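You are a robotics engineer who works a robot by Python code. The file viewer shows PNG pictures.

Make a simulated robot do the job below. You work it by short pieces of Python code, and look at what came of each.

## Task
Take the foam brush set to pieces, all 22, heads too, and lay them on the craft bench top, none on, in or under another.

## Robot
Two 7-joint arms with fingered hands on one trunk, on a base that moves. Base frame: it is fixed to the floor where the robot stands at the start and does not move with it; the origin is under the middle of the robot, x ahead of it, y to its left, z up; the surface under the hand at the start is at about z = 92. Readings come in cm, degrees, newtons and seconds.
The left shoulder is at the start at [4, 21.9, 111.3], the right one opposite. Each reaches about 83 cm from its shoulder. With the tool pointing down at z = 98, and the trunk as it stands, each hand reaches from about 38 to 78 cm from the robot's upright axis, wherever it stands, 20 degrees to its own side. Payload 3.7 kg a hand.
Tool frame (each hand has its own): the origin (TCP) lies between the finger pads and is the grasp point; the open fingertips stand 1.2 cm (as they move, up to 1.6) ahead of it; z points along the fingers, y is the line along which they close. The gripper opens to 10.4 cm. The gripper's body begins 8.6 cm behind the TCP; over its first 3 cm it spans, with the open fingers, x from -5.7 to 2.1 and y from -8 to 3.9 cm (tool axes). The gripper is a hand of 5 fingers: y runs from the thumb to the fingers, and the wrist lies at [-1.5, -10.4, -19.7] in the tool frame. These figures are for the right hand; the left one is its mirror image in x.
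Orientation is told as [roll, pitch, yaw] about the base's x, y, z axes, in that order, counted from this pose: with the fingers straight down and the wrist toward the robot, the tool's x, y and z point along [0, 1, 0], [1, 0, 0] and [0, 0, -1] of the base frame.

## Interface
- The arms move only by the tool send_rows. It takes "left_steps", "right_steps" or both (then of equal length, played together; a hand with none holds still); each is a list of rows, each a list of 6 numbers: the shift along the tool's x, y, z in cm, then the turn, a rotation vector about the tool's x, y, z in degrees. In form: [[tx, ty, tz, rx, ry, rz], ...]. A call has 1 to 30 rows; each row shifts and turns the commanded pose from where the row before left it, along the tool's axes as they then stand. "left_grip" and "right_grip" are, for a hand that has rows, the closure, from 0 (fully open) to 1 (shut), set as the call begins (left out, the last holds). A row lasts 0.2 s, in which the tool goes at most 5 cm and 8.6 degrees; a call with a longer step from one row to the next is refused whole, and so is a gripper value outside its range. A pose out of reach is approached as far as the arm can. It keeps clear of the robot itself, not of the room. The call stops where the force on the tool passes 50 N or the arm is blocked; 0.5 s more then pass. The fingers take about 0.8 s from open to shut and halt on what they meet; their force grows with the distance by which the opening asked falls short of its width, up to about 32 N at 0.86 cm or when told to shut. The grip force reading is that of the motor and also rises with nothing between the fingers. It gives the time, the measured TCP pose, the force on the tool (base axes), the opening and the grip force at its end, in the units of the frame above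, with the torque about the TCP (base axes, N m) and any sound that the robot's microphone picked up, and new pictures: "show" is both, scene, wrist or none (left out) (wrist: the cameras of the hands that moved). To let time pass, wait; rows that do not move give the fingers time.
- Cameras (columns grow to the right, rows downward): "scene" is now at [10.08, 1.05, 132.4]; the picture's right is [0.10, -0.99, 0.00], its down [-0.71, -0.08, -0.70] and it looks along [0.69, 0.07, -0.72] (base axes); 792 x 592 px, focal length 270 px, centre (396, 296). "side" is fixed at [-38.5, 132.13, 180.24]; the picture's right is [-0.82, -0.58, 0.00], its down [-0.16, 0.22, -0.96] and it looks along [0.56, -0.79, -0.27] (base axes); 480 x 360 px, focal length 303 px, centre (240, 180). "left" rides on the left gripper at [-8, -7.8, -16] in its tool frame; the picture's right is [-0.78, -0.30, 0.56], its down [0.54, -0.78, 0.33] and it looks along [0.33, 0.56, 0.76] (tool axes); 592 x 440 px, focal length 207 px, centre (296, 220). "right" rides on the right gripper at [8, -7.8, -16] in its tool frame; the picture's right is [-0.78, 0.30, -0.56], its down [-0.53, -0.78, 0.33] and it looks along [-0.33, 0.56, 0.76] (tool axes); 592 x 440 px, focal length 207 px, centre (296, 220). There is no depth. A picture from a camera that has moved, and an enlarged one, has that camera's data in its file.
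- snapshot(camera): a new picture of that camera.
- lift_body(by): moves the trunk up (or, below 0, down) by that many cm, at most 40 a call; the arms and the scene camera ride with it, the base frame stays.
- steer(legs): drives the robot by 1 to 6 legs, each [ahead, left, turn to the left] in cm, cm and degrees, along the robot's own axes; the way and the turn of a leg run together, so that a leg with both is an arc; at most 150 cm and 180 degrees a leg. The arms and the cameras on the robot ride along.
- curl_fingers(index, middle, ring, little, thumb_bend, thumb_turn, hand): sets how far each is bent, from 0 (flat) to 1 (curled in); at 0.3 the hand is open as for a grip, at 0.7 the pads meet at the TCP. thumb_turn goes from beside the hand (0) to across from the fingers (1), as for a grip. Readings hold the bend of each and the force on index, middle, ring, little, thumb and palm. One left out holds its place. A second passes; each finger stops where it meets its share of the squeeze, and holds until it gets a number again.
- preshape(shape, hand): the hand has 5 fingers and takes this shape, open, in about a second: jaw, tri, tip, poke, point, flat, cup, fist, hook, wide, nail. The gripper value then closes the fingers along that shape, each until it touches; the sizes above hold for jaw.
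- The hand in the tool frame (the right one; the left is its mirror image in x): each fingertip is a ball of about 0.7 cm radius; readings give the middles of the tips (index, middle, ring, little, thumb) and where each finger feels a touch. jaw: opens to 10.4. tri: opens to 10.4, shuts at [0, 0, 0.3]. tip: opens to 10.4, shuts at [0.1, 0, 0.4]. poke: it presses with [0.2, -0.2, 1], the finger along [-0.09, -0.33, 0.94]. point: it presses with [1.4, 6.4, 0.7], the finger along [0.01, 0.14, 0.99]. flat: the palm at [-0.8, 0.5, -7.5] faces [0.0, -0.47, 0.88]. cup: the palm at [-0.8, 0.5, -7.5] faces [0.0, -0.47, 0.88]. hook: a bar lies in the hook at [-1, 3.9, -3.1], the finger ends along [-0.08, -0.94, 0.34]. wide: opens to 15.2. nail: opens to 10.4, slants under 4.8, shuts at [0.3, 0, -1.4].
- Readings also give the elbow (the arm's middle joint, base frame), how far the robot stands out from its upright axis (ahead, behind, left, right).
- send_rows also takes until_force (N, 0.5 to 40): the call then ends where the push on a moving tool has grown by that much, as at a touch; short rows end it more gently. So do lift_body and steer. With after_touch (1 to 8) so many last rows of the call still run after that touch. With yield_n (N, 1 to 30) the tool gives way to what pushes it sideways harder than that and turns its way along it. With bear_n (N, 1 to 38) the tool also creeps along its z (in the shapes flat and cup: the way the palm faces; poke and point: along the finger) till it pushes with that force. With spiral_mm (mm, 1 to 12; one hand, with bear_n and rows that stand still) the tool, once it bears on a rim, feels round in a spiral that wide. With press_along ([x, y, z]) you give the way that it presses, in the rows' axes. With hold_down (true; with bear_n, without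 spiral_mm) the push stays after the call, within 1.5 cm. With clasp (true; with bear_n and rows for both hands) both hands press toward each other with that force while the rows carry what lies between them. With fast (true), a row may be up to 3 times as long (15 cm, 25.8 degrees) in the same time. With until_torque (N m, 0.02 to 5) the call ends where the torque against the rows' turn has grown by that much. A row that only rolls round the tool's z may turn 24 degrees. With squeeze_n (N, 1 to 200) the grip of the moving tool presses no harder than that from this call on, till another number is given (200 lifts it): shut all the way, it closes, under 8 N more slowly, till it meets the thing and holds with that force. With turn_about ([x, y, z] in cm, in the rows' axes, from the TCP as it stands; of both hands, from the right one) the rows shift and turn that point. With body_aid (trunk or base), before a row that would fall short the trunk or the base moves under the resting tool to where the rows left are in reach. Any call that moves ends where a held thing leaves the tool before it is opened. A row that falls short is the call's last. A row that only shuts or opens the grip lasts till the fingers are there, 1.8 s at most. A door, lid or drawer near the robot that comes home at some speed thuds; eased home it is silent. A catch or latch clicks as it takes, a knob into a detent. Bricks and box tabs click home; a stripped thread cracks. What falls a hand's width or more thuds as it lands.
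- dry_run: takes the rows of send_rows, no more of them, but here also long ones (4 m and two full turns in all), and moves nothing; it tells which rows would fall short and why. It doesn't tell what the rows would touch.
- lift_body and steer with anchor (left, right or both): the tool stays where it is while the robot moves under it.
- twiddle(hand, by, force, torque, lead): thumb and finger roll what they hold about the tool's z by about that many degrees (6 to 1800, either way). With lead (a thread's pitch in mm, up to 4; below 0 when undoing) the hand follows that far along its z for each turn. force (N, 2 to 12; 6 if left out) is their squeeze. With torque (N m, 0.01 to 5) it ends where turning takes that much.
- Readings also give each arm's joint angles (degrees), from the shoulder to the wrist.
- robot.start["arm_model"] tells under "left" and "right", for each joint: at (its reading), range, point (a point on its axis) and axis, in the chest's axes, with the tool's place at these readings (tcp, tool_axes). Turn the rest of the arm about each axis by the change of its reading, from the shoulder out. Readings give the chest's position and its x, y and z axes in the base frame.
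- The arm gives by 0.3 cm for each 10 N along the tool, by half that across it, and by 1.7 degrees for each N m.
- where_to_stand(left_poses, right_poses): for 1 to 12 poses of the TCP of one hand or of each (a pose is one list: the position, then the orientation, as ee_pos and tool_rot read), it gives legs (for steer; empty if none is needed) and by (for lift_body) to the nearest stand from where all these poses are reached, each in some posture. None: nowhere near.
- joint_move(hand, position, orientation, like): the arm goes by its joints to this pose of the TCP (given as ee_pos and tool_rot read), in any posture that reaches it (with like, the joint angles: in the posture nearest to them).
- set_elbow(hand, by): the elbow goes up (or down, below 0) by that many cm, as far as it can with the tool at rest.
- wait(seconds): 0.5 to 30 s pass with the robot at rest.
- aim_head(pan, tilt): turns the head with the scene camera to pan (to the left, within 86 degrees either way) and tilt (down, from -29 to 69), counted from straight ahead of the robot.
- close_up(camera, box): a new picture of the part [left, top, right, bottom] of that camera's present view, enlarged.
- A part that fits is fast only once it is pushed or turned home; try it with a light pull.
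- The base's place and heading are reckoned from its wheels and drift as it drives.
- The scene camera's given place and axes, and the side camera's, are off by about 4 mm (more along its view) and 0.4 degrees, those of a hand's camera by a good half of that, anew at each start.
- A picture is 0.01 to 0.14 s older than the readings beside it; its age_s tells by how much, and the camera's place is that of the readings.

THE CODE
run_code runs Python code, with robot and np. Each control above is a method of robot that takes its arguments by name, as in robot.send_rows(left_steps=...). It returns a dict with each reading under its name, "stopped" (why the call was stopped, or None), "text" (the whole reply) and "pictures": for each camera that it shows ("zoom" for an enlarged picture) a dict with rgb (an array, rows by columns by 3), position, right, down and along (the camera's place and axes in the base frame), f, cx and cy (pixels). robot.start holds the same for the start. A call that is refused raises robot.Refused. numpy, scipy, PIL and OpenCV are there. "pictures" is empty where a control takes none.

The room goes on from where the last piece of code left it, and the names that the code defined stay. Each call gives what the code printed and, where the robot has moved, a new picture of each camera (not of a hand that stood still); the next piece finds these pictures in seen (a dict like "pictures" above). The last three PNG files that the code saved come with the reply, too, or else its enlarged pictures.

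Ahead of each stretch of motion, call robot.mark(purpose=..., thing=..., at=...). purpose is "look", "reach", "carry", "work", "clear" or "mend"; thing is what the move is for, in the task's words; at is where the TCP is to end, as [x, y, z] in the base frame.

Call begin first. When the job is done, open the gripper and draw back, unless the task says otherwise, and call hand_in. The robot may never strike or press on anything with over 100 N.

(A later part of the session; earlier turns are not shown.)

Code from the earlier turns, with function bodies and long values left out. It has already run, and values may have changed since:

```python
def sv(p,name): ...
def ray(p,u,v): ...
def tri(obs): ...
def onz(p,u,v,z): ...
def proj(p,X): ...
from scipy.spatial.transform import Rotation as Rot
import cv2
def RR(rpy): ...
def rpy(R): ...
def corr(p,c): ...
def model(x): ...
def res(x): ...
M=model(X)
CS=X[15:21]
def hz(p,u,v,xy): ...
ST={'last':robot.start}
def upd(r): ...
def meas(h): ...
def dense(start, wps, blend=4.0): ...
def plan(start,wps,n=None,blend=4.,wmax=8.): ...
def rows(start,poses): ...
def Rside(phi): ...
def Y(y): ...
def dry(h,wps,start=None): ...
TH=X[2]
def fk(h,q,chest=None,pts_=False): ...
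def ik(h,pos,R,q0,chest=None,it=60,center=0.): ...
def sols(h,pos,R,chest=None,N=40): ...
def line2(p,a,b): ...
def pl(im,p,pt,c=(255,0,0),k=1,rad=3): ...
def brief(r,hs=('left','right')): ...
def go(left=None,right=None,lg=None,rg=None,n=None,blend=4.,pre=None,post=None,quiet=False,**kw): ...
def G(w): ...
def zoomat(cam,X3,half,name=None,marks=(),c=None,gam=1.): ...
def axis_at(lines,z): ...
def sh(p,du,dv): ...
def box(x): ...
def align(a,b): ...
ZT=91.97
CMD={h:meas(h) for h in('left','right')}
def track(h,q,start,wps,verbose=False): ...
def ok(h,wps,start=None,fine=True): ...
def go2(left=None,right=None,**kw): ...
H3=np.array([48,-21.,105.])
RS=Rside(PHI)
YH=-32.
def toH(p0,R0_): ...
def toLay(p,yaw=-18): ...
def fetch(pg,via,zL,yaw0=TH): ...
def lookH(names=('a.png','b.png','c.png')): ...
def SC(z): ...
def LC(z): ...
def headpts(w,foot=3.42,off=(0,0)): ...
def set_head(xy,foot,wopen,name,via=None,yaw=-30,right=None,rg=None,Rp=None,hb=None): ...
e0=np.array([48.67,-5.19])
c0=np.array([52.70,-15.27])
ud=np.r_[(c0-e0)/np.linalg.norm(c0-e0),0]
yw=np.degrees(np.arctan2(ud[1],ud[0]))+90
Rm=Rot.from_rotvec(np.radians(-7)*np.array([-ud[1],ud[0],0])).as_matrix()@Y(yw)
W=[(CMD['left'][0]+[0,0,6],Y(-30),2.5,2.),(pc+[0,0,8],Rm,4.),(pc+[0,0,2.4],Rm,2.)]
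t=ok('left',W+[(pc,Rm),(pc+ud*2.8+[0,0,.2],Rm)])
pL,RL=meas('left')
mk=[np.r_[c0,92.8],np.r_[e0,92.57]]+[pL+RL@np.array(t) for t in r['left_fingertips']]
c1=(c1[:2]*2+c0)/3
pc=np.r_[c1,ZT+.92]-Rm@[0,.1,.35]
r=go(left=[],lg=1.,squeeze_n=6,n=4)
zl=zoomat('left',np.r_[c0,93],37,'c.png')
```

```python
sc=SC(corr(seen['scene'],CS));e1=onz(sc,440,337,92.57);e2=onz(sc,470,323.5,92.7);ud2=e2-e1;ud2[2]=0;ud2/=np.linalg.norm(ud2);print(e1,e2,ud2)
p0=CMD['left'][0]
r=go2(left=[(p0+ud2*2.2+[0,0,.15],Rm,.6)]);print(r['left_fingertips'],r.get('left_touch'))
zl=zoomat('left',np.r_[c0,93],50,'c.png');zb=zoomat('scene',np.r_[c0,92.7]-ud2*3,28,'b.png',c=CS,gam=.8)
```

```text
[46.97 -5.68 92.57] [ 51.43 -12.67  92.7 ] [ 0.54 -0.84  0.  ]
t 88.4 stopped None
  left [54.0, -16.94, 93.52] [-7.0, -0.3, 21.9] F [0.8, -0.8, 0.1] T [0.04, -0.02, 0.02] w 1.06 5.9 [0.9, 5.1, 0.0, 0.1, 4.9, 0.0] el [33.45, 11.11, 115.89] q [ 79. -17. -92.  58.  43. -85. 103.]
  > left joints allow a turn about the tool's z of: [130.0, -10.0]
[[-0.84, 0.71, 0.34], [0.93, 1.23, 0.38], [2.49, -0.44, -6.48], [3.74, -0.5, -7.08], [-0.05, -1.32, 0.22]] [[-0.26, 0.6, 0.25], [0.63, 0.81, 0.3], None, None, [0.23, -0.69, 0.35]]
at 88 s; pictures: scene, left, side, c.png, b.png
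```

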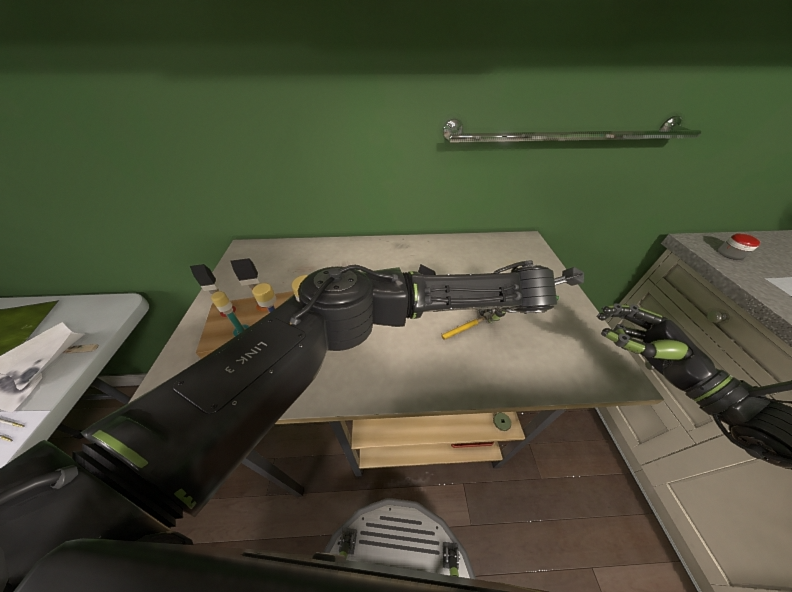

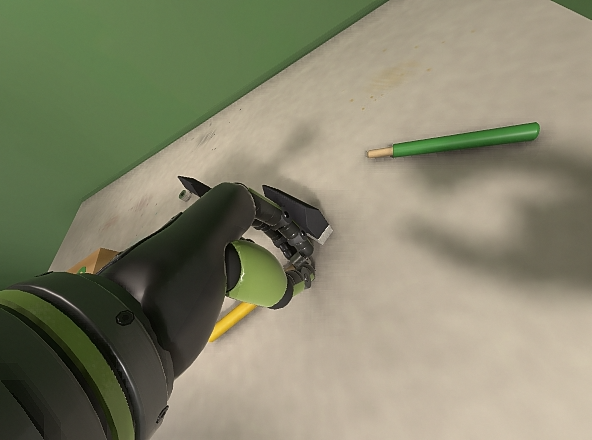

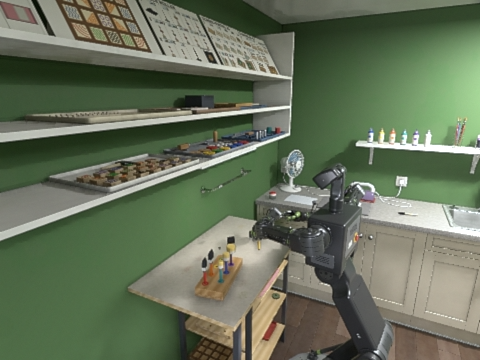

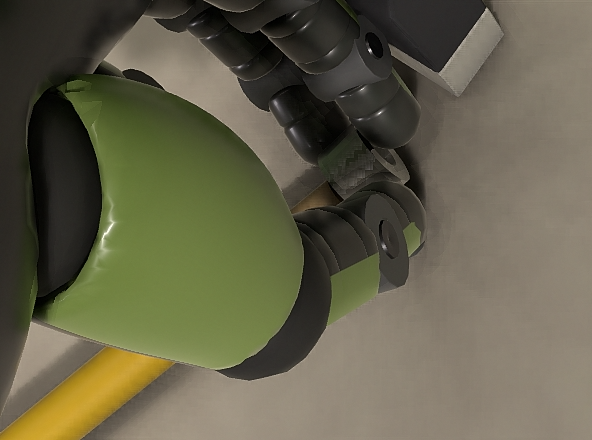

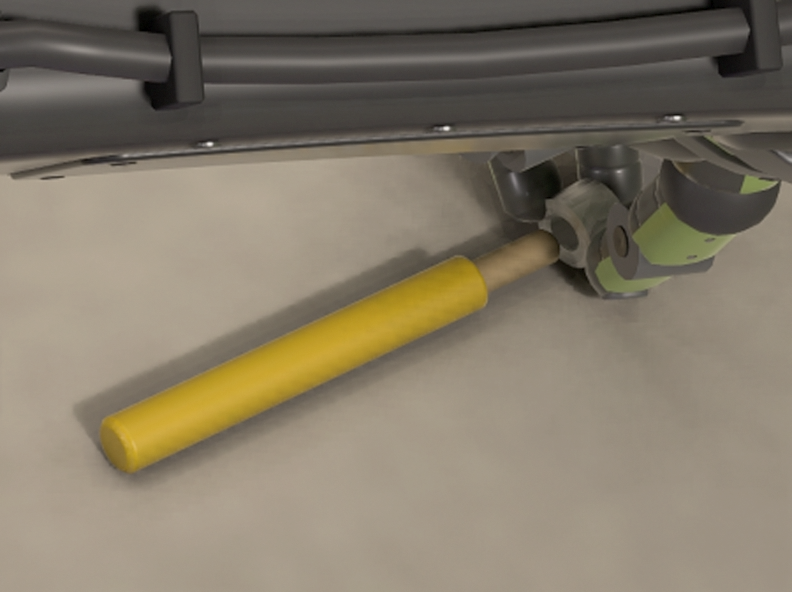

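```python
def sync(h,tol=.2):
    if np.linalg.norm(meas(h)[0]-CMD[h][0])>tol: CMD[h]=meas(h)
Rm2=Rot.from_euler('z',-10-yw,degrees=True).as_matrix()@Rm
cp=np.array([60.5,7.5,93.3])
robot.mark(purpose='carry',thing='collar of the yellow foam brush',at=cp.tolist())
p0=CMD['left'][0]
r=go2(left=[(p0+[0,0,9],Rm,3.,3.5),(cp+[-1,-1,8.5],Rm2,4.),(cp+[0,0,.6],Rm2,2.)])
r=go(left=[(cp+[0,0,-.2],Rm2,.25)],until_force=2)
robot.mark(purpose='clear',thing='collar of the yellow foam brush',at=(cp+[0,0,6]).tolist())
r=go(left=[],lg=G(2.5),n=3)
zl=zoomat('left',cp-[0,0,.5],37,'c.png')
```

```text
t 91.5 stopped None
  left [60.27, 7.49, 94.01] [-6.9, -0.2, -10.0] F [-0.6, -0.4, -0.5] T [0.02, 0.01, -0.02] w 0.91 6.4 [0.6, 4.8, 0.0, 0.0, 4.7, 0.0] el [31.66, 35.74, 115.29] q [ 77.  30. -85.  84.  54. -57.  55.]
  > left joints allow a turn about the tool's z of: [90.0, -100.0]
t 92.7 stopped None
  left [60.47, 7.49, 93.2] [-6.9, -0.3, -10.0] F [0.7, 0.6, 3.4] T [0.0, -0.05, 0.02] w 0.94 6.2 [0.5, 5.8, 0.0, 0.0, 5.4, 0.0] el [31.94, 36.05, 114.83] q [ 76.  30. -85.  84.  53. -56.  55.]
  > left joints allow a turn about the tool's z of: [90.0, -100.0]
t 94.4 stopped None
  left [60.51, 7.58, 93.16] [-6.9, -0.3, -10.0] F [0.3, 0.4, 1.9] T [0.03, -0.06, -0.01] w 2.54 0.0 [0.1, 2.1, 0.0, 0.1, 0.0, 0.0] el [31.94, 36.05, 114.83] q [ 76.  30. -85.  84.  53. -56.  55.]
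  > left joints allow a turn about the tool's z of: [90.0, -100.0]
at 95 s; pictures: scene, left, side, c.png
```

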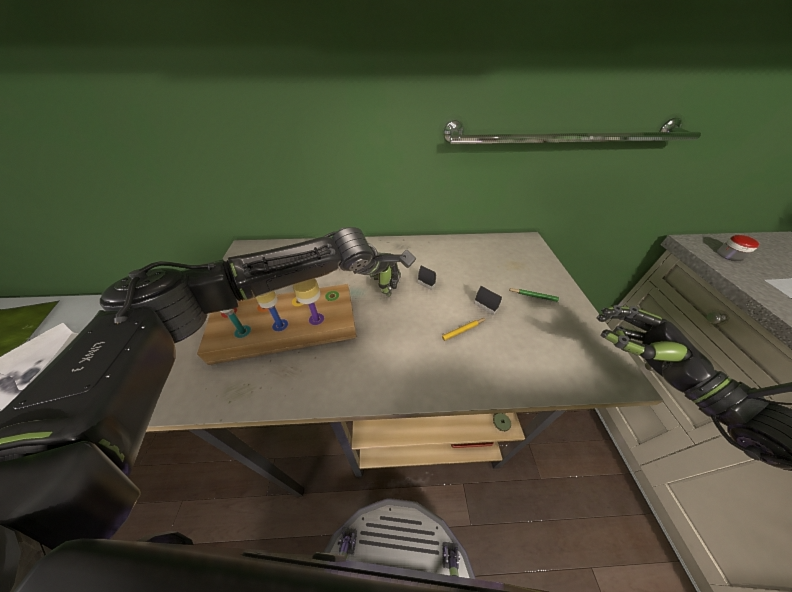

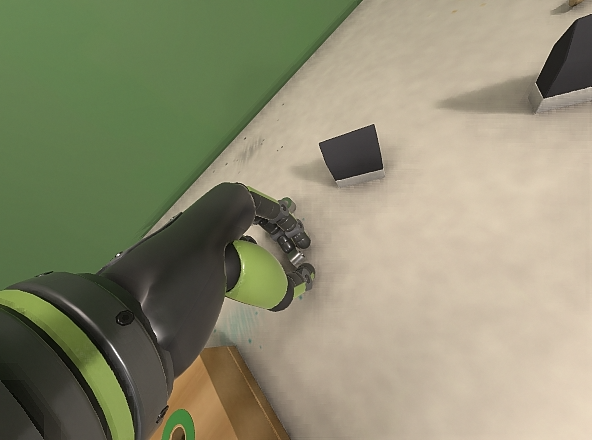

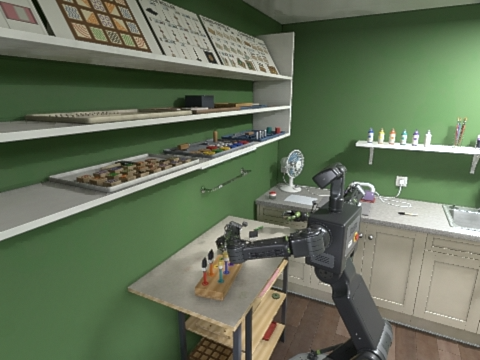

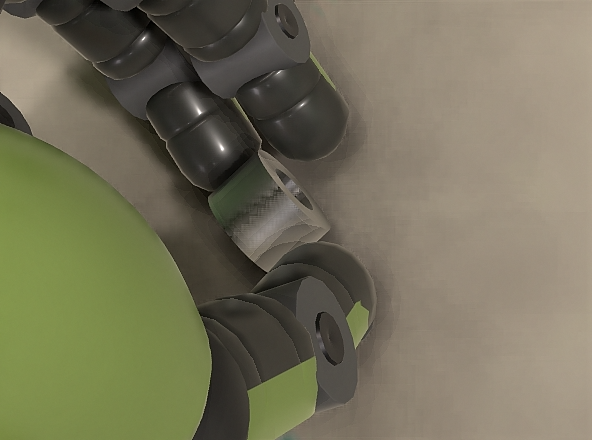

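```python
sc=SC(corr(seen['scene'],CS))
for uv in((487,308),(428,285),(460,292)):print(onz(sc,*uv,ZT))
print(proj(sc,[63,-11,ZT]),proj(sc,[64.5,-2,ZT]))
zb=zoomat('scene',[58,-12,93],55,'b.png',[[63,-11,ZT],[64.5,-2,ZT]],c=CS,gam=.8)
zr=zoomat('right',[58,-10,93],70,'a.png',[[63,-11,ZT],[64.5,-2,ZT]])
import glob,os
print(sorted(os.listdir('.'))[-60:])
```

```text
[ 57.76 -17.52  91.97]
[64.7  -2.65 91.97]
[ 62.85 -11.15  91.97]
[459.4  291.57] [425.61 285.35]
['.link', '.mark', '.new', '.shown', 'a.png', 'b.png', 'c.png', 'now.json', 'pics', 'printed.txt']
at 95 s; pictures: b.png, a.png
```

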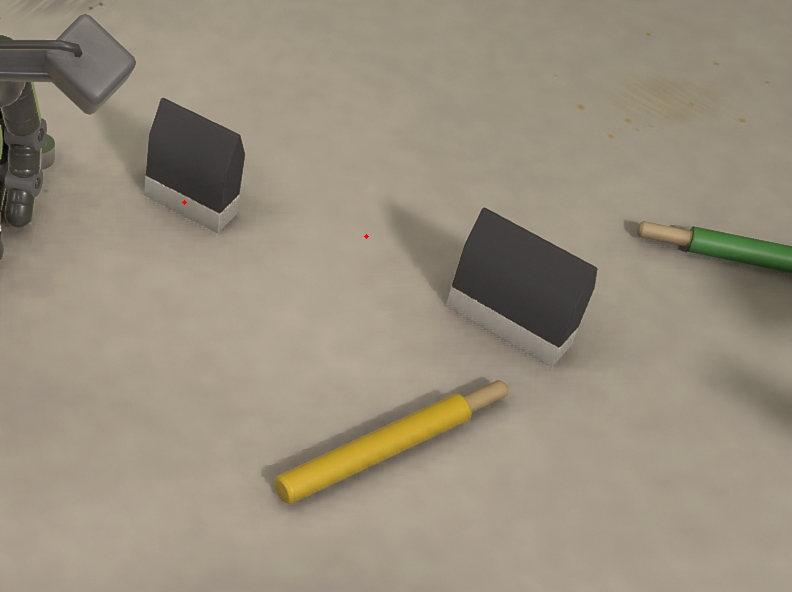

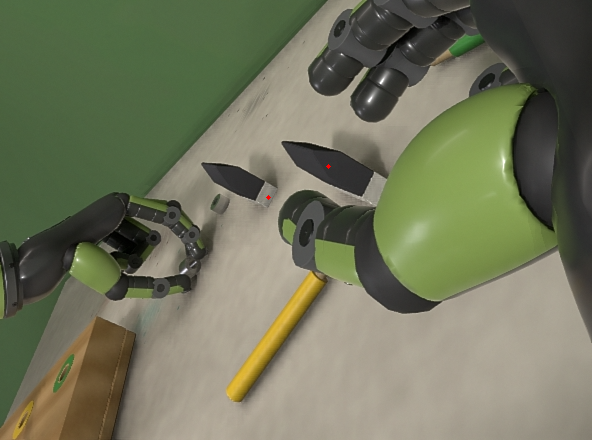

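```python
def lcam(p,R):
    return dict(position=p+R@[-8,-7.8,-16],right=R@[-.78,-.3,.56],down=R@[.54,-.78,.33],along=R@[.33,.56,.76],f=207,cx=296,cy=220)
for p,a in(([64.54,-2.07,95.1],[0,0,-30.4]),([52.39,-15.54,95.71],[-7,.2,21.9]),([54,-16.94,93.52],[-7,-.3,21.9])):
    c=lcam(np.array(p),RR(a));print(proj(c,[63,-11,ZT]),proj(c,[58,-17.5,ZT]),proj(c,[64.5,-2,ZT]))
c=lcam(np.array([52.39,-15.54,95.71]),RR([-7,.2,21.9]));print(onz(c,345,230,ZT))
c=lcam(np.array([54,-16.94,93.52]),RR([-7,-.3,21.9]));print(onz(c,326,240,ZT))
st=(np.array([64.54,-2.07,95.1]),Y(-30.4));pc0=np.array([52.59,-15.27,93.25])
for p,R in plan(st,[(st[0]+[0,0,6],Y(-30),2.5,2.),(pc0+[0,0,8],Rm,4.),(pc0+[0,0,2.4],Rm,2.)]):print(p,rpy(R))
```

```text
[374.54 194.6 ] [469.07 146.73] [316.42 264.49]
[284.47 191.72] [331.3 216. ] [236.04 196.5 ]
[266.23 196.73] [312.53 223.88] [217.88 201.19]
[ 56.22 -19.03  91.97]
[ 56.16 -18.98  91.97]
[64.54 -2.07 96.31] [  0.     0.   -30.32]
[64.54 -2.07 98.74] [  0.     0.   -30.16]
[ 63.83  -2.85 101.08] [ -0.39  -0.18 -26.94]
[ 62.06  -4.81 101.13] [ -1.41  -0.53 -19.25]
[ 60.28  -6.78 101.15] [ -2.46  -0.74 -11.54]
[ 58.5   -8.74 101.18] [-3.54 -0.8  -3.83]
[ 56.73 -10.7  101.2 ] [-4.61 -0.73  3.87]
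[ 54.95 -12.66 101.22] [-5.67 -0.51 11.58]
[ 53.18 -14.62 100.72] [-6.68 -0.15 19.24]
[ 52.59 -15.27  98.56] [-7.   -0.   21.79]
[ 52.59 -15.27  96.62] [-7.    0.   21.79]
[ 52.59 -15.27  95.65] [-7.    0.   21.79]
at 95 s; pictures: none, as the robot has not moved
```

```python
sync('left');sync('right')
pg=np.r_[M['orange'][:2],107.3]
WL=[(CMD['left'][0]+[0,0,7],Rm2,2.5,2.5),(np.array([59,17,114.]),Y(5),4.),(pg+[1,-3,8.5],Y(TH),4.,3.),(pg+[0,0,5.5],Y(TH),2.5)]
robot.mark(purpose='reach',thing='head of the orange foam brush',at=pg.tolist())
r=go2(left=WL,right=[(H3,RS,2.5)],pre={'right':6})
zl=zoomat('left',pg-[0,0,3],75,'c.png',list(M.values()))
zb=zoomat('scene',[56,-5,93],90,'b.png',c=CS,gam=.8)
```

```text
!! left off by [-0.19  0.18 -0.19]
t 98.5 stopped None
  left [48.5, 34.73, 112.61] [-0.3, -0.1, 18.6] F [0.7, -0.4, 1.0] T [-0.01, 0.0, 0.02] w 2.52 0.2 [0.1, 0.1, 0.1, 0.0, 0.1, 0.0] el [16.55, 51.14, 123.69] q [ 99.  70. -79. 112.  68. -88.  59.]
  right [48.03, -20.96, 105.01] [89.9, -0.3, -18.1] F [0.4, 0.1, -0.9] T [0.0, -0.01, 0.03] w 2.98 0.0 [0.0, 0.0, 0.1, 0.0, 0.0, 0.0] el [6.6, -50.65, 108.18] q [   3.   67.  -24.  115. -136.   -8.  -74.]
  > left joints allow a turn about the tool's z of: [170.0, -140.0]
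  > right joints allow a turn about the tool's z of: [360.0, -140.0]
at 99 s; pictures: scene, right, left, side, c.png, b.png
```

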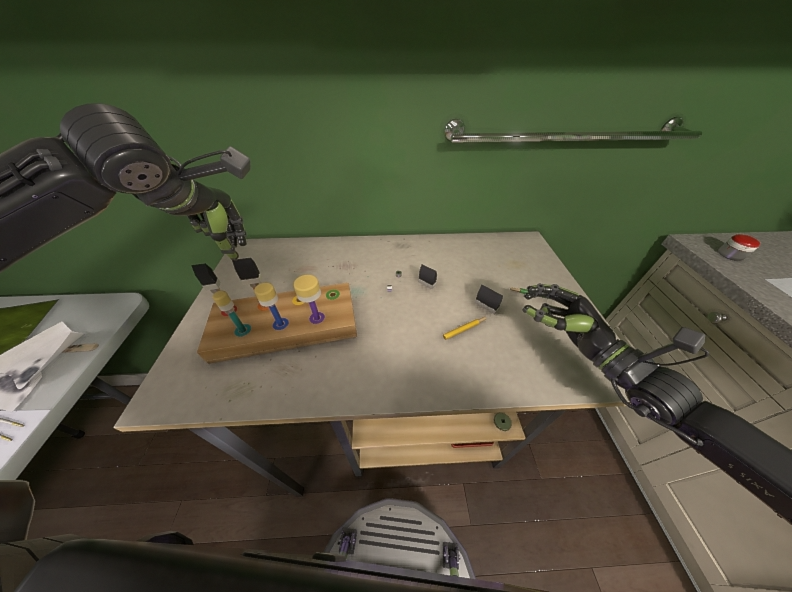

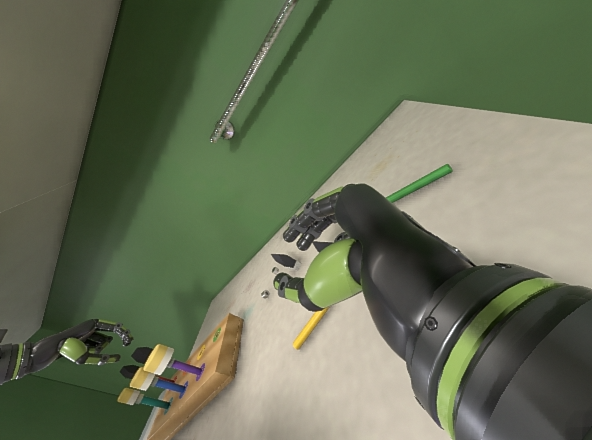

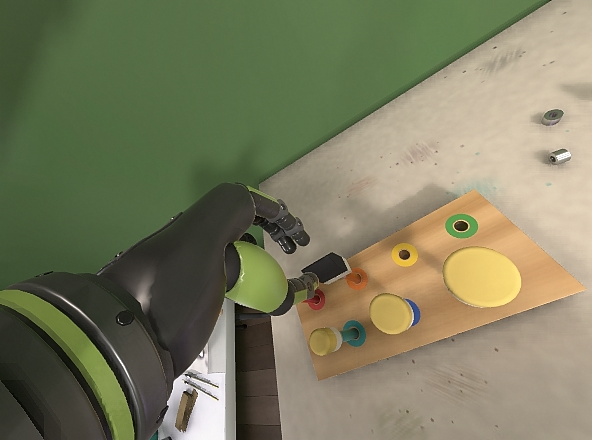

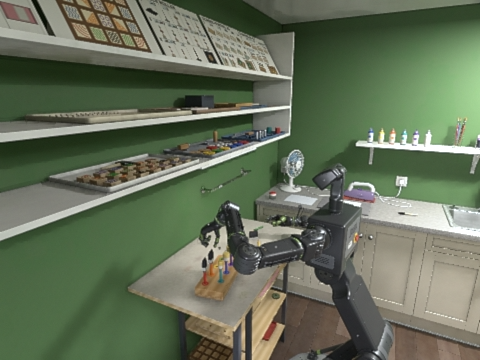

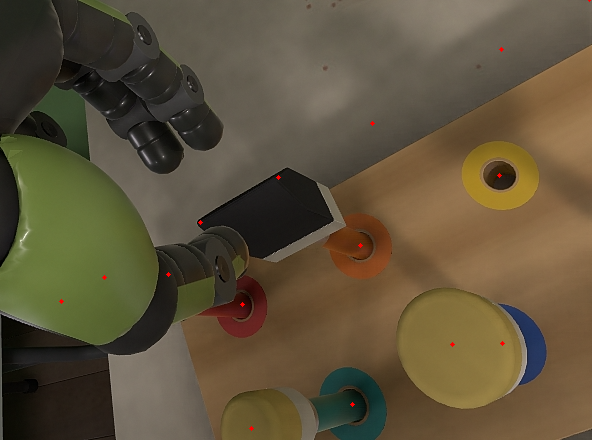

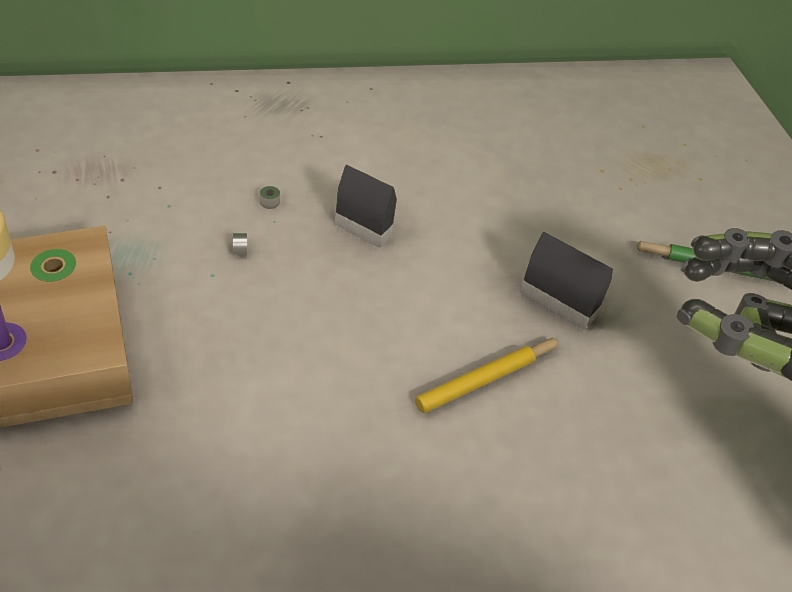

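```python
CMD['left']=meas('left')
r=go(left=[(pg,Y(TH),1.5)],lg=G(3.4))
r=go(left=[],lg=1.,squeeze_n=18,n=3);print(r.get('left_touch'))
ZH=.25;OFF=np.array([0.1,-.1])
WL,LH=fetch(pg,[((56,16),5)],113.6)
robot.mark(purpose='carry',thing='orange foam brush',at=LH.tolist())
r=go2(left=WL)
za,zb,zl=lookH()
```

```text
t 99.9 stopped None
  left [48.74, 34.52, 107.36] [0.2, 0.1, 18.7] F [-0.4, 0.4, -0.7] T [0.02, -0.02, -0.03] w 3.37 0.1 [0.1, 0.0, 0.0, 0.1, 0.1, 0.1] el [16.17, 51.04, 122.22] q [ 92.  71. -82. 115.  62. -82.  62.]
  > left joints allow a turn about the tool's z of: [200.0, -140.0]
t 101.6 stopped None
  left [48.75, 34.51, 107.37] [0.2, 0.1, 18.7] F [0.4, 0.3, 0.1] T [0.02, -0.01, 0.01] w 1.28 18.0 [8.4, 8.6, 0.1, 0.1, 16.7, 0.0] el [16.17, 51.04, 122.22] q [ 92.  71. -82. 115.  62. -82.  63.]
  > left joints allow a turn about the tool's z of: [200.0, -140.0]
[[-0.82, 0.84, 0.47], [0.93, 0.83, 0.42], None, None, [0.02, -1.02, 0.28]]
t 106.7 stopped None
  left [48.2, -21.03, 113.59] [-0.1, 0.1, -31.7] F [-0.5, 0.6, 0.8] T [0.01, 0.01, -0.03] w 1.27 17.5 [8.3, 8.4, 0.0, 0.1, 16.6, 0.0] el [33.77, 14.77, 129.83] q [105. -10. -86.  71.  75. -73.  53.]
  > left joints allow a turn about the tool's z of: [70.0, -30.0]
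at 107 s; pictures: scene, left, side, a.png, b.png, c.png
```

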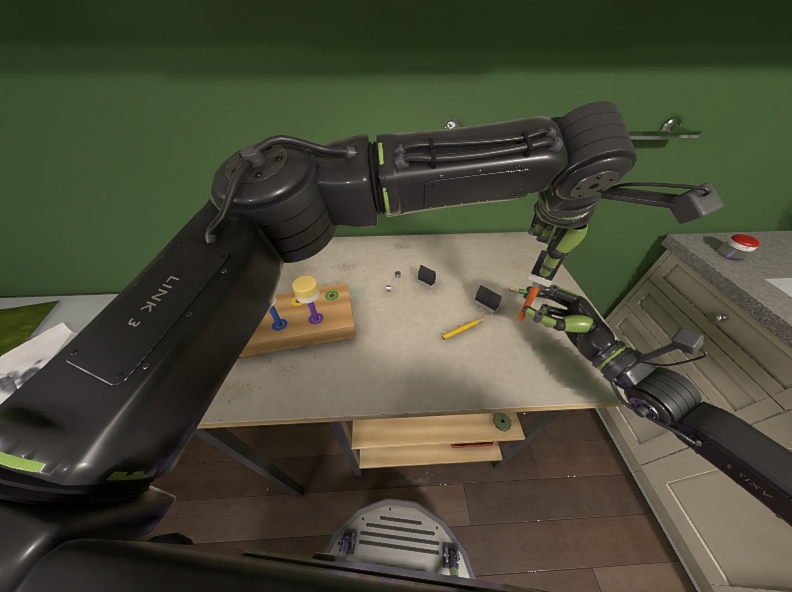

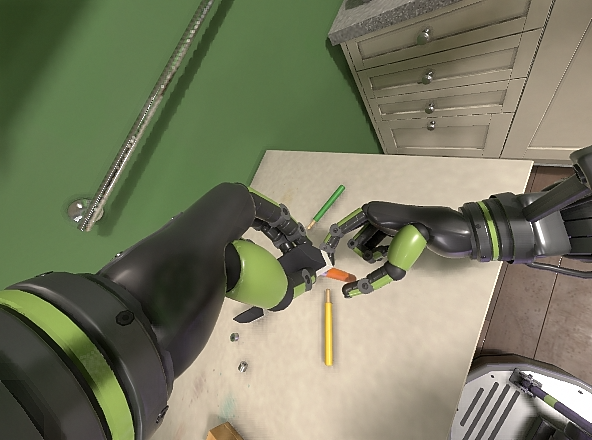

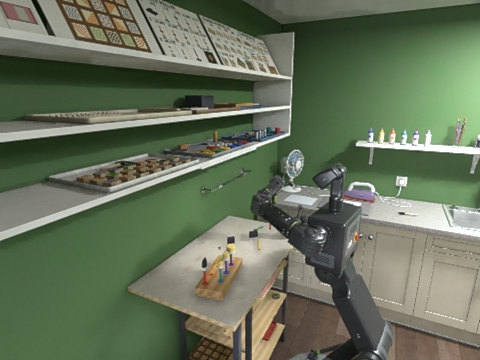

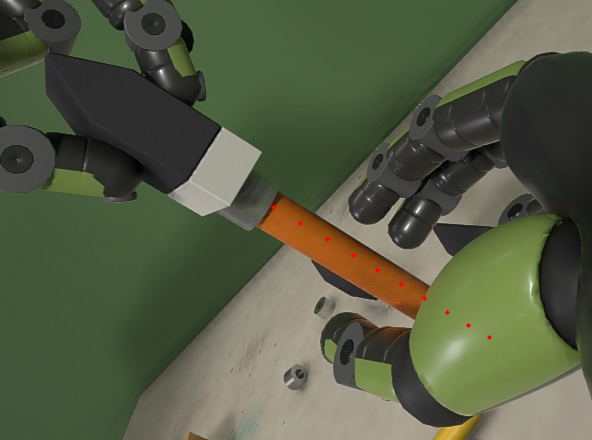

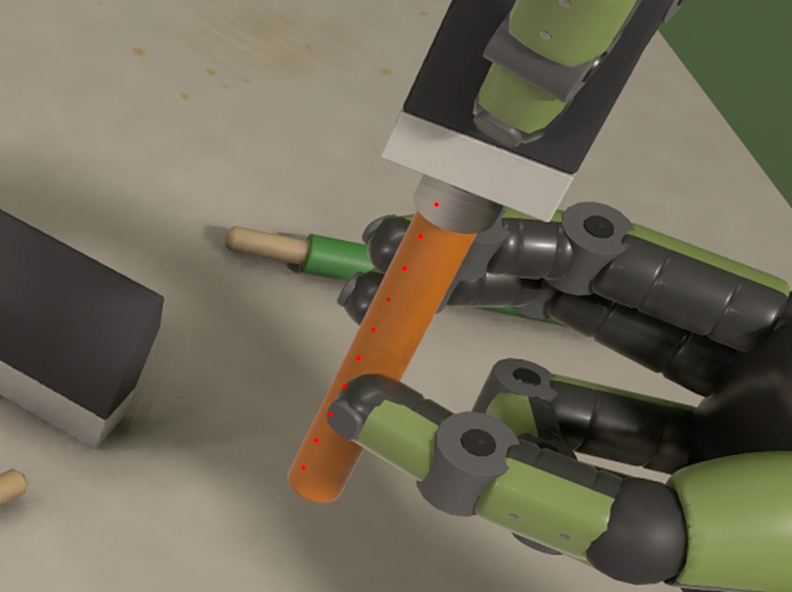

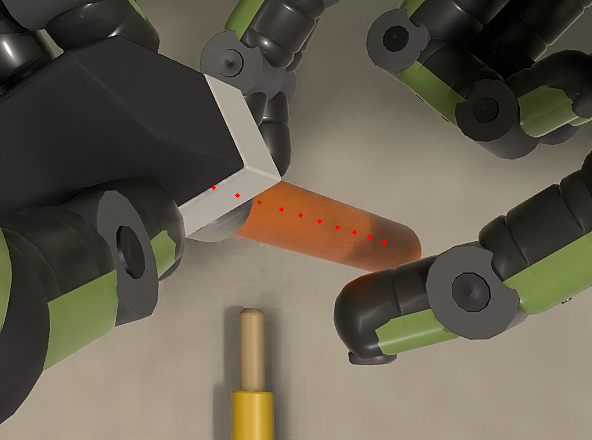

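```python
r=ST['last'];pR,RRr=meas('right');tp=np.array(r['right_fingertips']);print(tp)
for nm,z_ in(('right',za),('scene',zb),('left',zl)):
    print(nm,[proj(z_,pR+RRr@tp[i]).round() for i in(0,1,4)])
def handle_line(z,hue,pa,pb,half=60,smin=90,tol=9):
    # centre line of a coloured rod near the segment pa-pb: midpoints of colour runs across it
    hsv=cv2.cvtColor(np.ascontiguousarray(z['rgb']),cv2.COLOR_RGB2HSV).astype(int)
    dh=np.abs((hsv[...,0]-hue+90)%180-90);m=((dh<=tol)&(hsv[...,1]>=smin)).astype(np.float32)
    pa=np.array(pa,float);pb=np.array(pb,float);u=(pb-pa)/np.linalg.norm(pb-pa);n=np.array([-u[1],u[0]]);C=[];Wd=[]
    ts=np.arange(-half,half+.1,.5)
    for f in np.linspace(0,1,25):
        c=pa+(pb-pa)*f;P_=(c+ts[:,None]*n).astype(np.float32)
        v=cv2.remap(m,P_[:,0][None],P_[:,1][None],cv2.INTER_LINEAR)[0]>.5
        if v.sum()<8:continue
        i=np.where(v)[0];C.append(c+n*(ts[i[0]]+ts[i[-1]])/2);Wd.append(ts[i[-1]]-ts[i[0]])
    C=np.array(C);Wd=np.array(Wd);k=np.abs(Wd-np.median(Wd))<.12*np.median(Wd);C=C[k]
    mu=C.mean(0);dv=np.linalg.svd(C-mu)[2][0];return mu-dv*60,mu+dv*60,np.median(Wd),int(k.sum())
L1=handle_line(za,12,(280,215),(410,295),35);L2=handle_line(zb,12,(440,240),(385,355),45,130);L3=handle_line(zl,12,(285,215),(370,240),55,110)
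print(L1,L2,L3)
for nm,cams in(('raw',(za,zb,zl)),('corr',(za,SC(zb),LC(zl)))):
    Ln=[(c,l[0],l[1]) for c,l in zip(cams,(L1,L2,L3))]
    for sub in((0,1,2),(0,2),(0,1)):
        print(nm,sub,[(RRr.T@(np.r_[axis_at([Ln[i] for i in sub],z)[0],z]-pR)).round(2) for z in(105,108)])
```

```text
[[ 0.89  2.22  0.38]
 [-0.94  2.16  0.47]
 [-2.53 -0.74 -5.57]
 [-3.61 -0.81 -6.24]
 [ 0.02 -2.27  0.28]]
right [array([375., 199.]), array([414., 228.]), array([354., 334.])]
scene [array([389., 237.]), array([358., 291.]), array([363., 393.])]
left [array([217., 131.]), array([252., 150.]), array([365., 304.])]
(array([293.12, 224.83]), array([395.64, 287.18]), np.float64(40.0), 25) (array([436.77, 242.63]), array([381.7 , 349.25]), np.float64(61.0), 25) (array([262.79, 208.72]), array([377.48, 244.01]), np.float64(60.0), 21)
raw (0, 1, 2) [array([ 0.13, -0.43,  0.01]), array([ 3.13, -0.42,  0.01])]
raw (0, 2) [array([ 0.13, -0.25,  0.24]), array([ 3.13, -0.21,  0.27])]
raw (0, 1) [array([ 0.13, -0.39, -0.05]), array([ 3.13, -0.37, -0.05])]
corr (0, 1, 2) [array([ 0.13, -0.31,  0.05]), array([ 3.13, -0.3 ,  0.05])]
corr (0, 2) [array([ 0.13, -0.39, -0.05]), array([ 3.13, -0.34, -0.  ])]
corr (0, 1) [array([ 0.13, -0.33,  0.07]), array([ 3.13, -0.31,  0.06])]
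at 107 s; pictures: none, as the robot has not moved
```

```python
cams=(sh(za,-7,3),sh(zb,8,10),sh(zl,5,8));Ln=[(c,l[0],l[1]) for c,l in zip(cams,(L1,L2,L3))]
hT=RRr.T@(np.r_[axis_at(Ln,105)[0],105]-pR);print(hT,axis_at(Ln,105)[1])
dl=RRr@np.array([0,hT[1]+.05,np.mean([hT[2],.05])-.28]);print(dl)
H3b=CMD['right'][0]+dl
robot.mark(purpose='reach',thing='handle of the orange foam brush',at=H3b.tolist())
r=go(right=[(H3b,RS)],n=2)
r=go(right=[],rg=1.,squeeze_n=9,n=3);brief(r,['left']);print(r.get('right_touch'),r['right_fingertips'])
za,zb,zl=lookH()
```

```text
[ 0.13 -0.1   0.16] [ 0.02  0.02 -0.03]
[-0.1  -0.15  0.  ]
t 107.9 stopped None
  right [47.89, -21.16, 105.08] [90.0, -0.3, -18.1] F [0.3, -0.4, -0.4] T [0.06, 0.02, -0.01] w 2.98 0.1 [0.0, 0.0, 0.0, 0.0, 0.0, 0.0] el [6.5, -50.54, 108.36] q [   2.   66.  -23.  116. -136.   -7.  -75.]
  > right joints allow a turn about the tool's z of: [360.0, -140.0]
t 110.1 stopped None
  right [47.89, -21.16, 105.07] [89.9, -0.2, -18.1] F [0.5, -0.2, -0.6] T [0.0, 0.0, -0.01] w 1.02 9.1 [5.0, 3.3, 0.0, 0.0, 7.7, 0.1] el [6.5, -50.54, 108.36] q [   2.   66.  -23.  116. -136.   -7.  -75.]
  > right joints allow a turn about the tool's z of: [360.0, -140.0]
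t 110.1 stopped None
  left [48.23, -21.01, 113.6] [-0.1, 0.1, -31.7] F [-0.2, 0.1, 0.5] T [0.02, 0.01, 0.0] w 1.15 18.2 [7.8, 8.8, 0.0, 0.1, 17.1, 0.0] el [33.77, 14.77, 129.83] q [105. -10. -86.  71.  75. -73.  53.]
  > right joints allow a turn about the tool's z of: [360.0, -140.0]
[[0.94, 0.56, 0.38], [-0.94, 0.55, 0.4], None, None, [0.03, -0.69, 0.31]] [[0.95, 1.1, 0.46], [-0.92, 0.98, 0.24], [-2.44, -0.73, -6.32], [-3.6, -0.7, -6.77], [-0.02, -1.24, 0.29]]
at 110 s; pictures: scene, right, side, a.png, b.png, c.png
```

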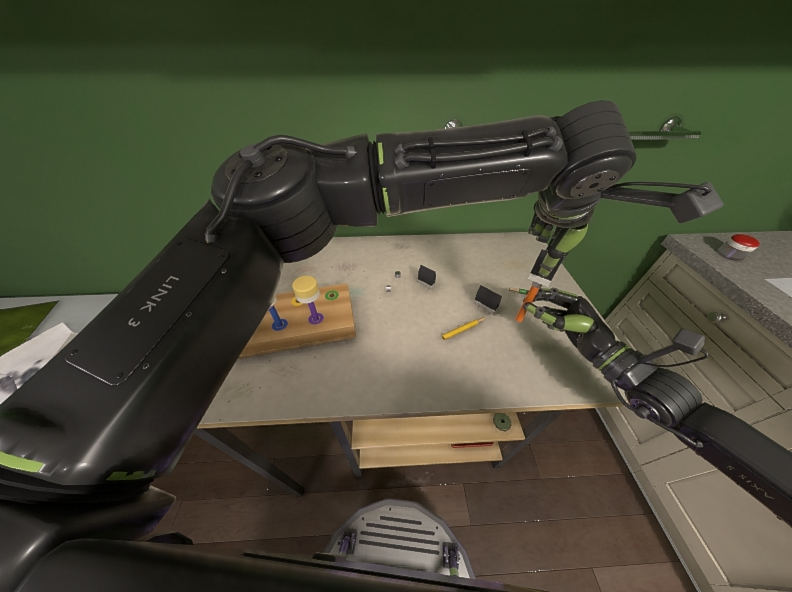

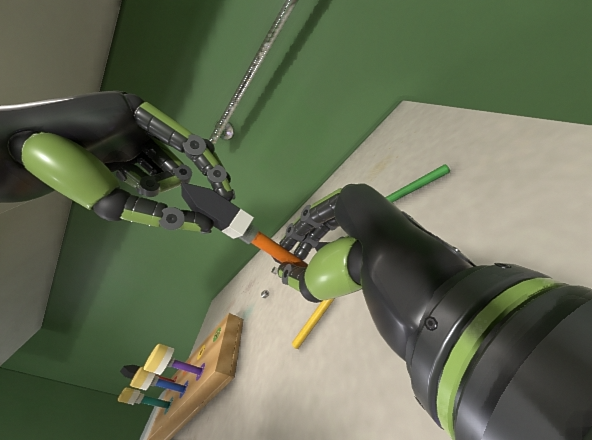

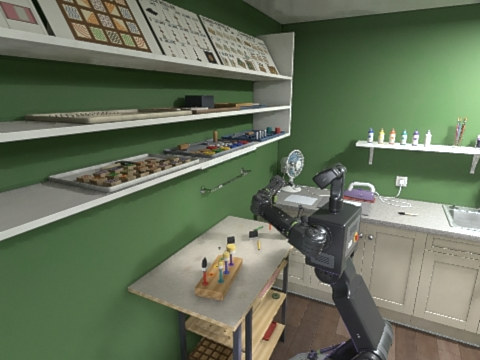

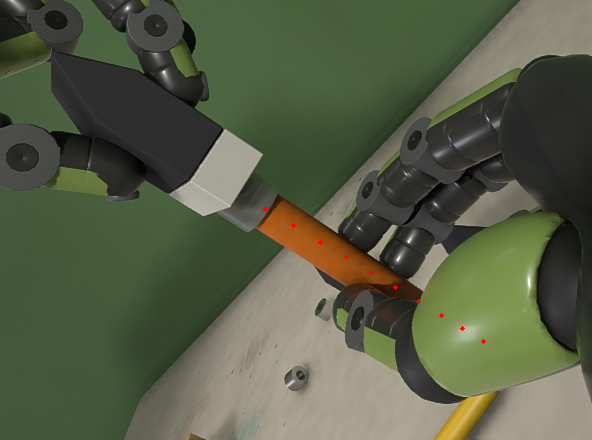

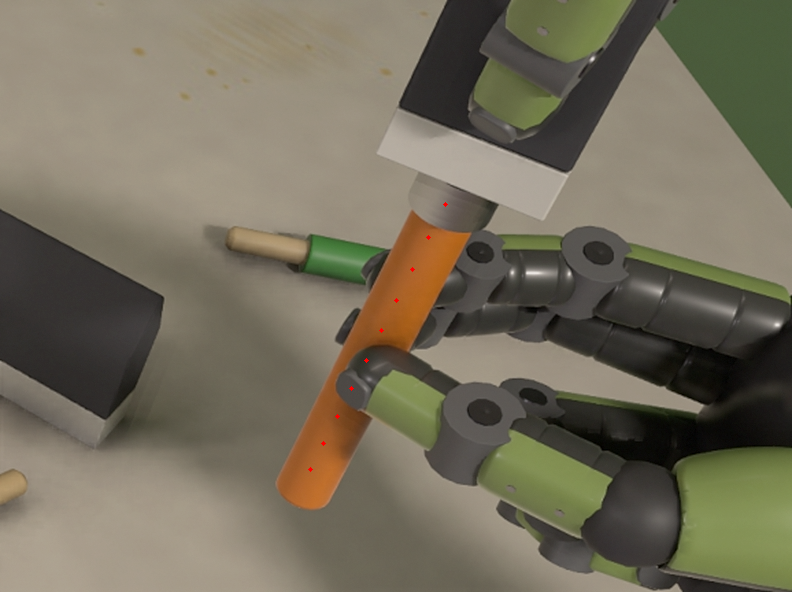

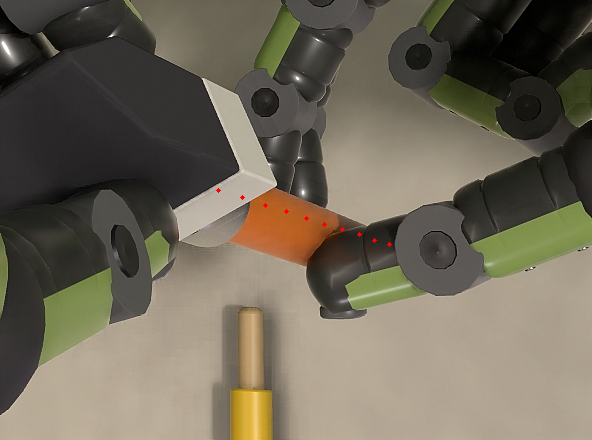

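```python
r=go(right=[],rg=1.,squeeze_n=18,n=3);brief(r,['left']);print(r.get('right_touch'),r['right_fingertips'])
za,zb,zl=lookH()
```

```text
t 110.8 stopped None
  right [47.9, -21.17, 105.08] [90.0, -0.2, -18.1] F [0.2, -1.4, -0.4] T [0.02, 0.03, 0.0] w 0.8 18.0 [9.2, 7.3, 0.0, 0.1, 16.4, 0.0] el [6.19, -50.45, 108.19] q [   2.   66.  -23.  116. -136.   -7.  -75.]
  > right joints allow a turn about the tool's z of: [360.0, -140.0]
t 110.8 stopped None
  left [48.24, -21.0, 113.6] [-0.1, 0.1, -31.7] F [0.5, 0.6, 0.2] T [0.0, 0.02, 0.0] w 1.15 17.9 [8.0, 8.6, 0.0, 0.0, 17.0, 0.0] el [33.77, 14.77, 129.83] q [105. -10. -86.  71.  75. -73.  53.]
  > right joints allow a turn about the tool's z of: [360.0, -140.0]
[[0.76, 0.62, 0.33], [-0.76, 0.56, 0.34], None, None, [0.03, -0.65, 0.3]] [[0.8, 1.06, 0.51], [-0.83, 0.99, 0.29], [-2.54, -0.4, -6.48], [-3.67, -0.59, -6.98], [-0.03, -1.16, 0.32]]
at 111 s; pictures: scene, side, a.png, b.png, c.png
```

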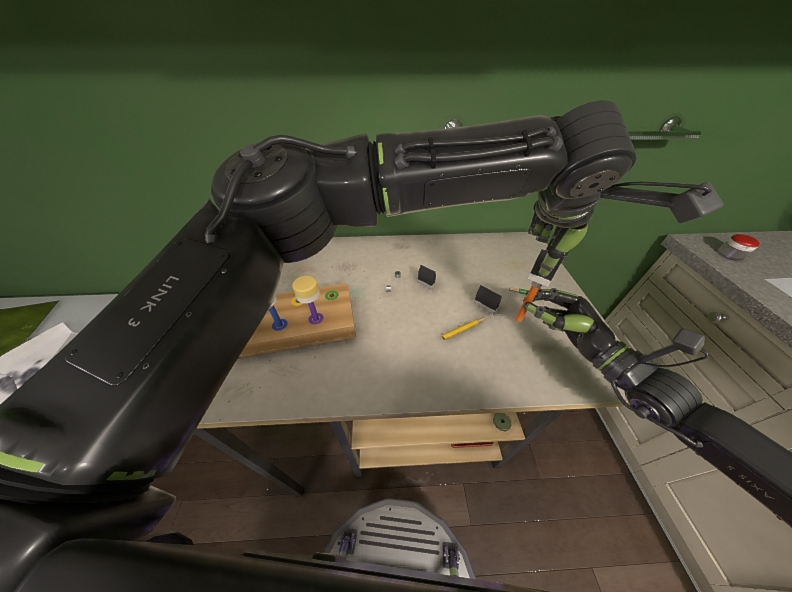

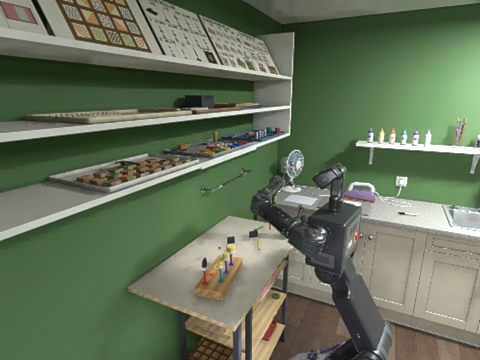

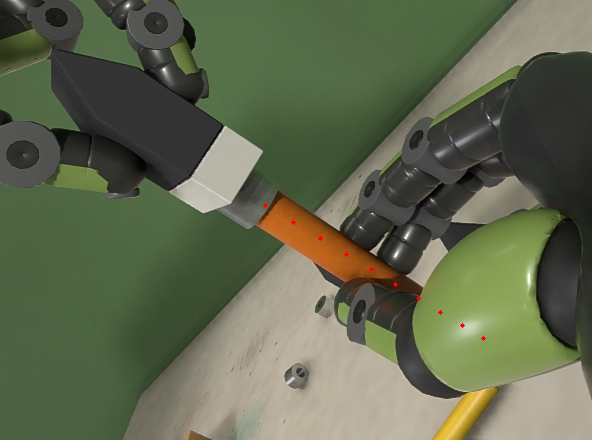

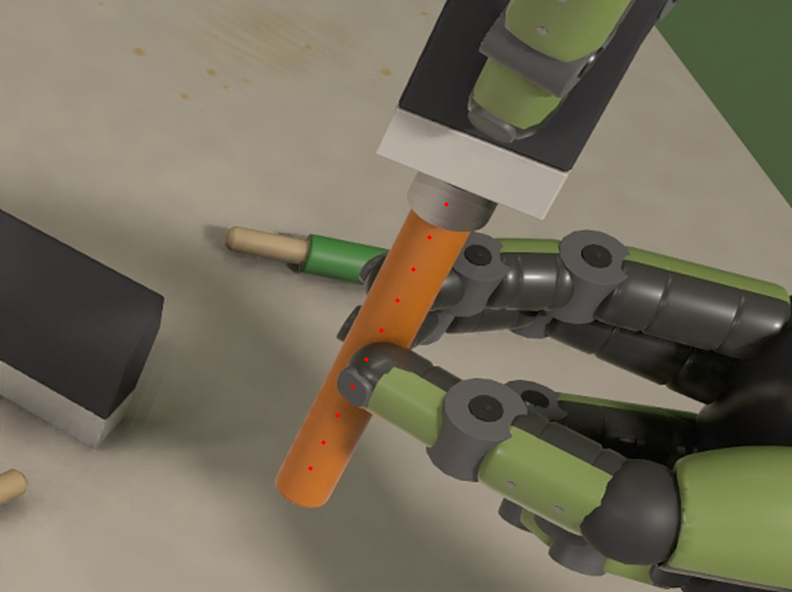

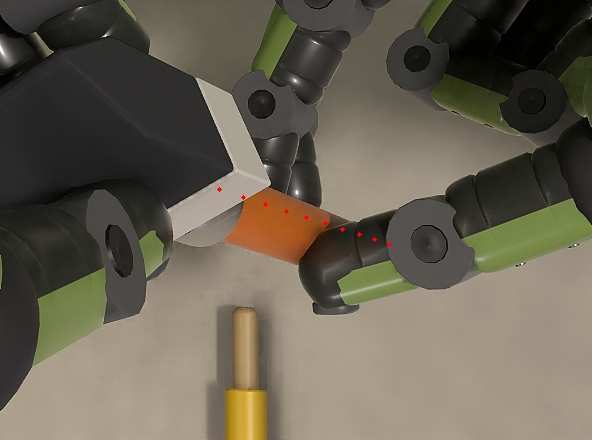

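```python
robot.mark(purpose='work',thing='head of the orange foam brush',at=(LH+[0,0,3]).tolist())
r=go(left=[(LH+[0,0,1.1],Y(YH),.35)],until_force=14);brief(r,['right']);print(r.get('right_touch'),r['right_fingertips'])
za,zb,zl=lookH()
```

```text
!! left off by [ 0.14 -0.15 -0.29]
t 112.3 stopped None
  left [48.2, -21.03, 114.41] [-0.1, 0.2, -31.7] F [-0.1, 0.0, -7.4] T [-0.01, 0.02, 0.02] w 1.11 18.4 [7.4, 8.3, 0.1, 0.1, 15.8, 0.0] el [33.43, 14.26, 130.28] q [106. -10. -85.  70.  76. -73.  52.]
  > left joints allow a turn about the tool's z of: [70.0, -30.0]
t 112.3 stopped None
  right [47.86, -21.07, 105.43] [90.4, -0.6, -18.0] F [0.0, -0.6, 7.6] T [0.04, -0.02, 0.01] w 0.74 18.4 [9.0, 6.6, 0.1, 0.0, 15.9, 0.0] el [6.45, -50.62, 108.55] q [   3.   66.  -23.  116. -136.   -7.  -75.]
  > left joints allow a turn about the tool's z of: [70.0, -30.0]
[[0.79, 0.59, 0.43], [-0.81, 0.48, 0.36], None, None, [0.12, -0.72, 0.28]] [[0.8, 0.96, 0.45], [-0.83, 0.99, 0.29], [-2.54, -0.4, -6.48], [-3.67, -0.59, -6.98], [0.18, -1.15, 0.23]]
at 112 s; pictures: scene, right, left, side, a.png, b.png, c.png
```

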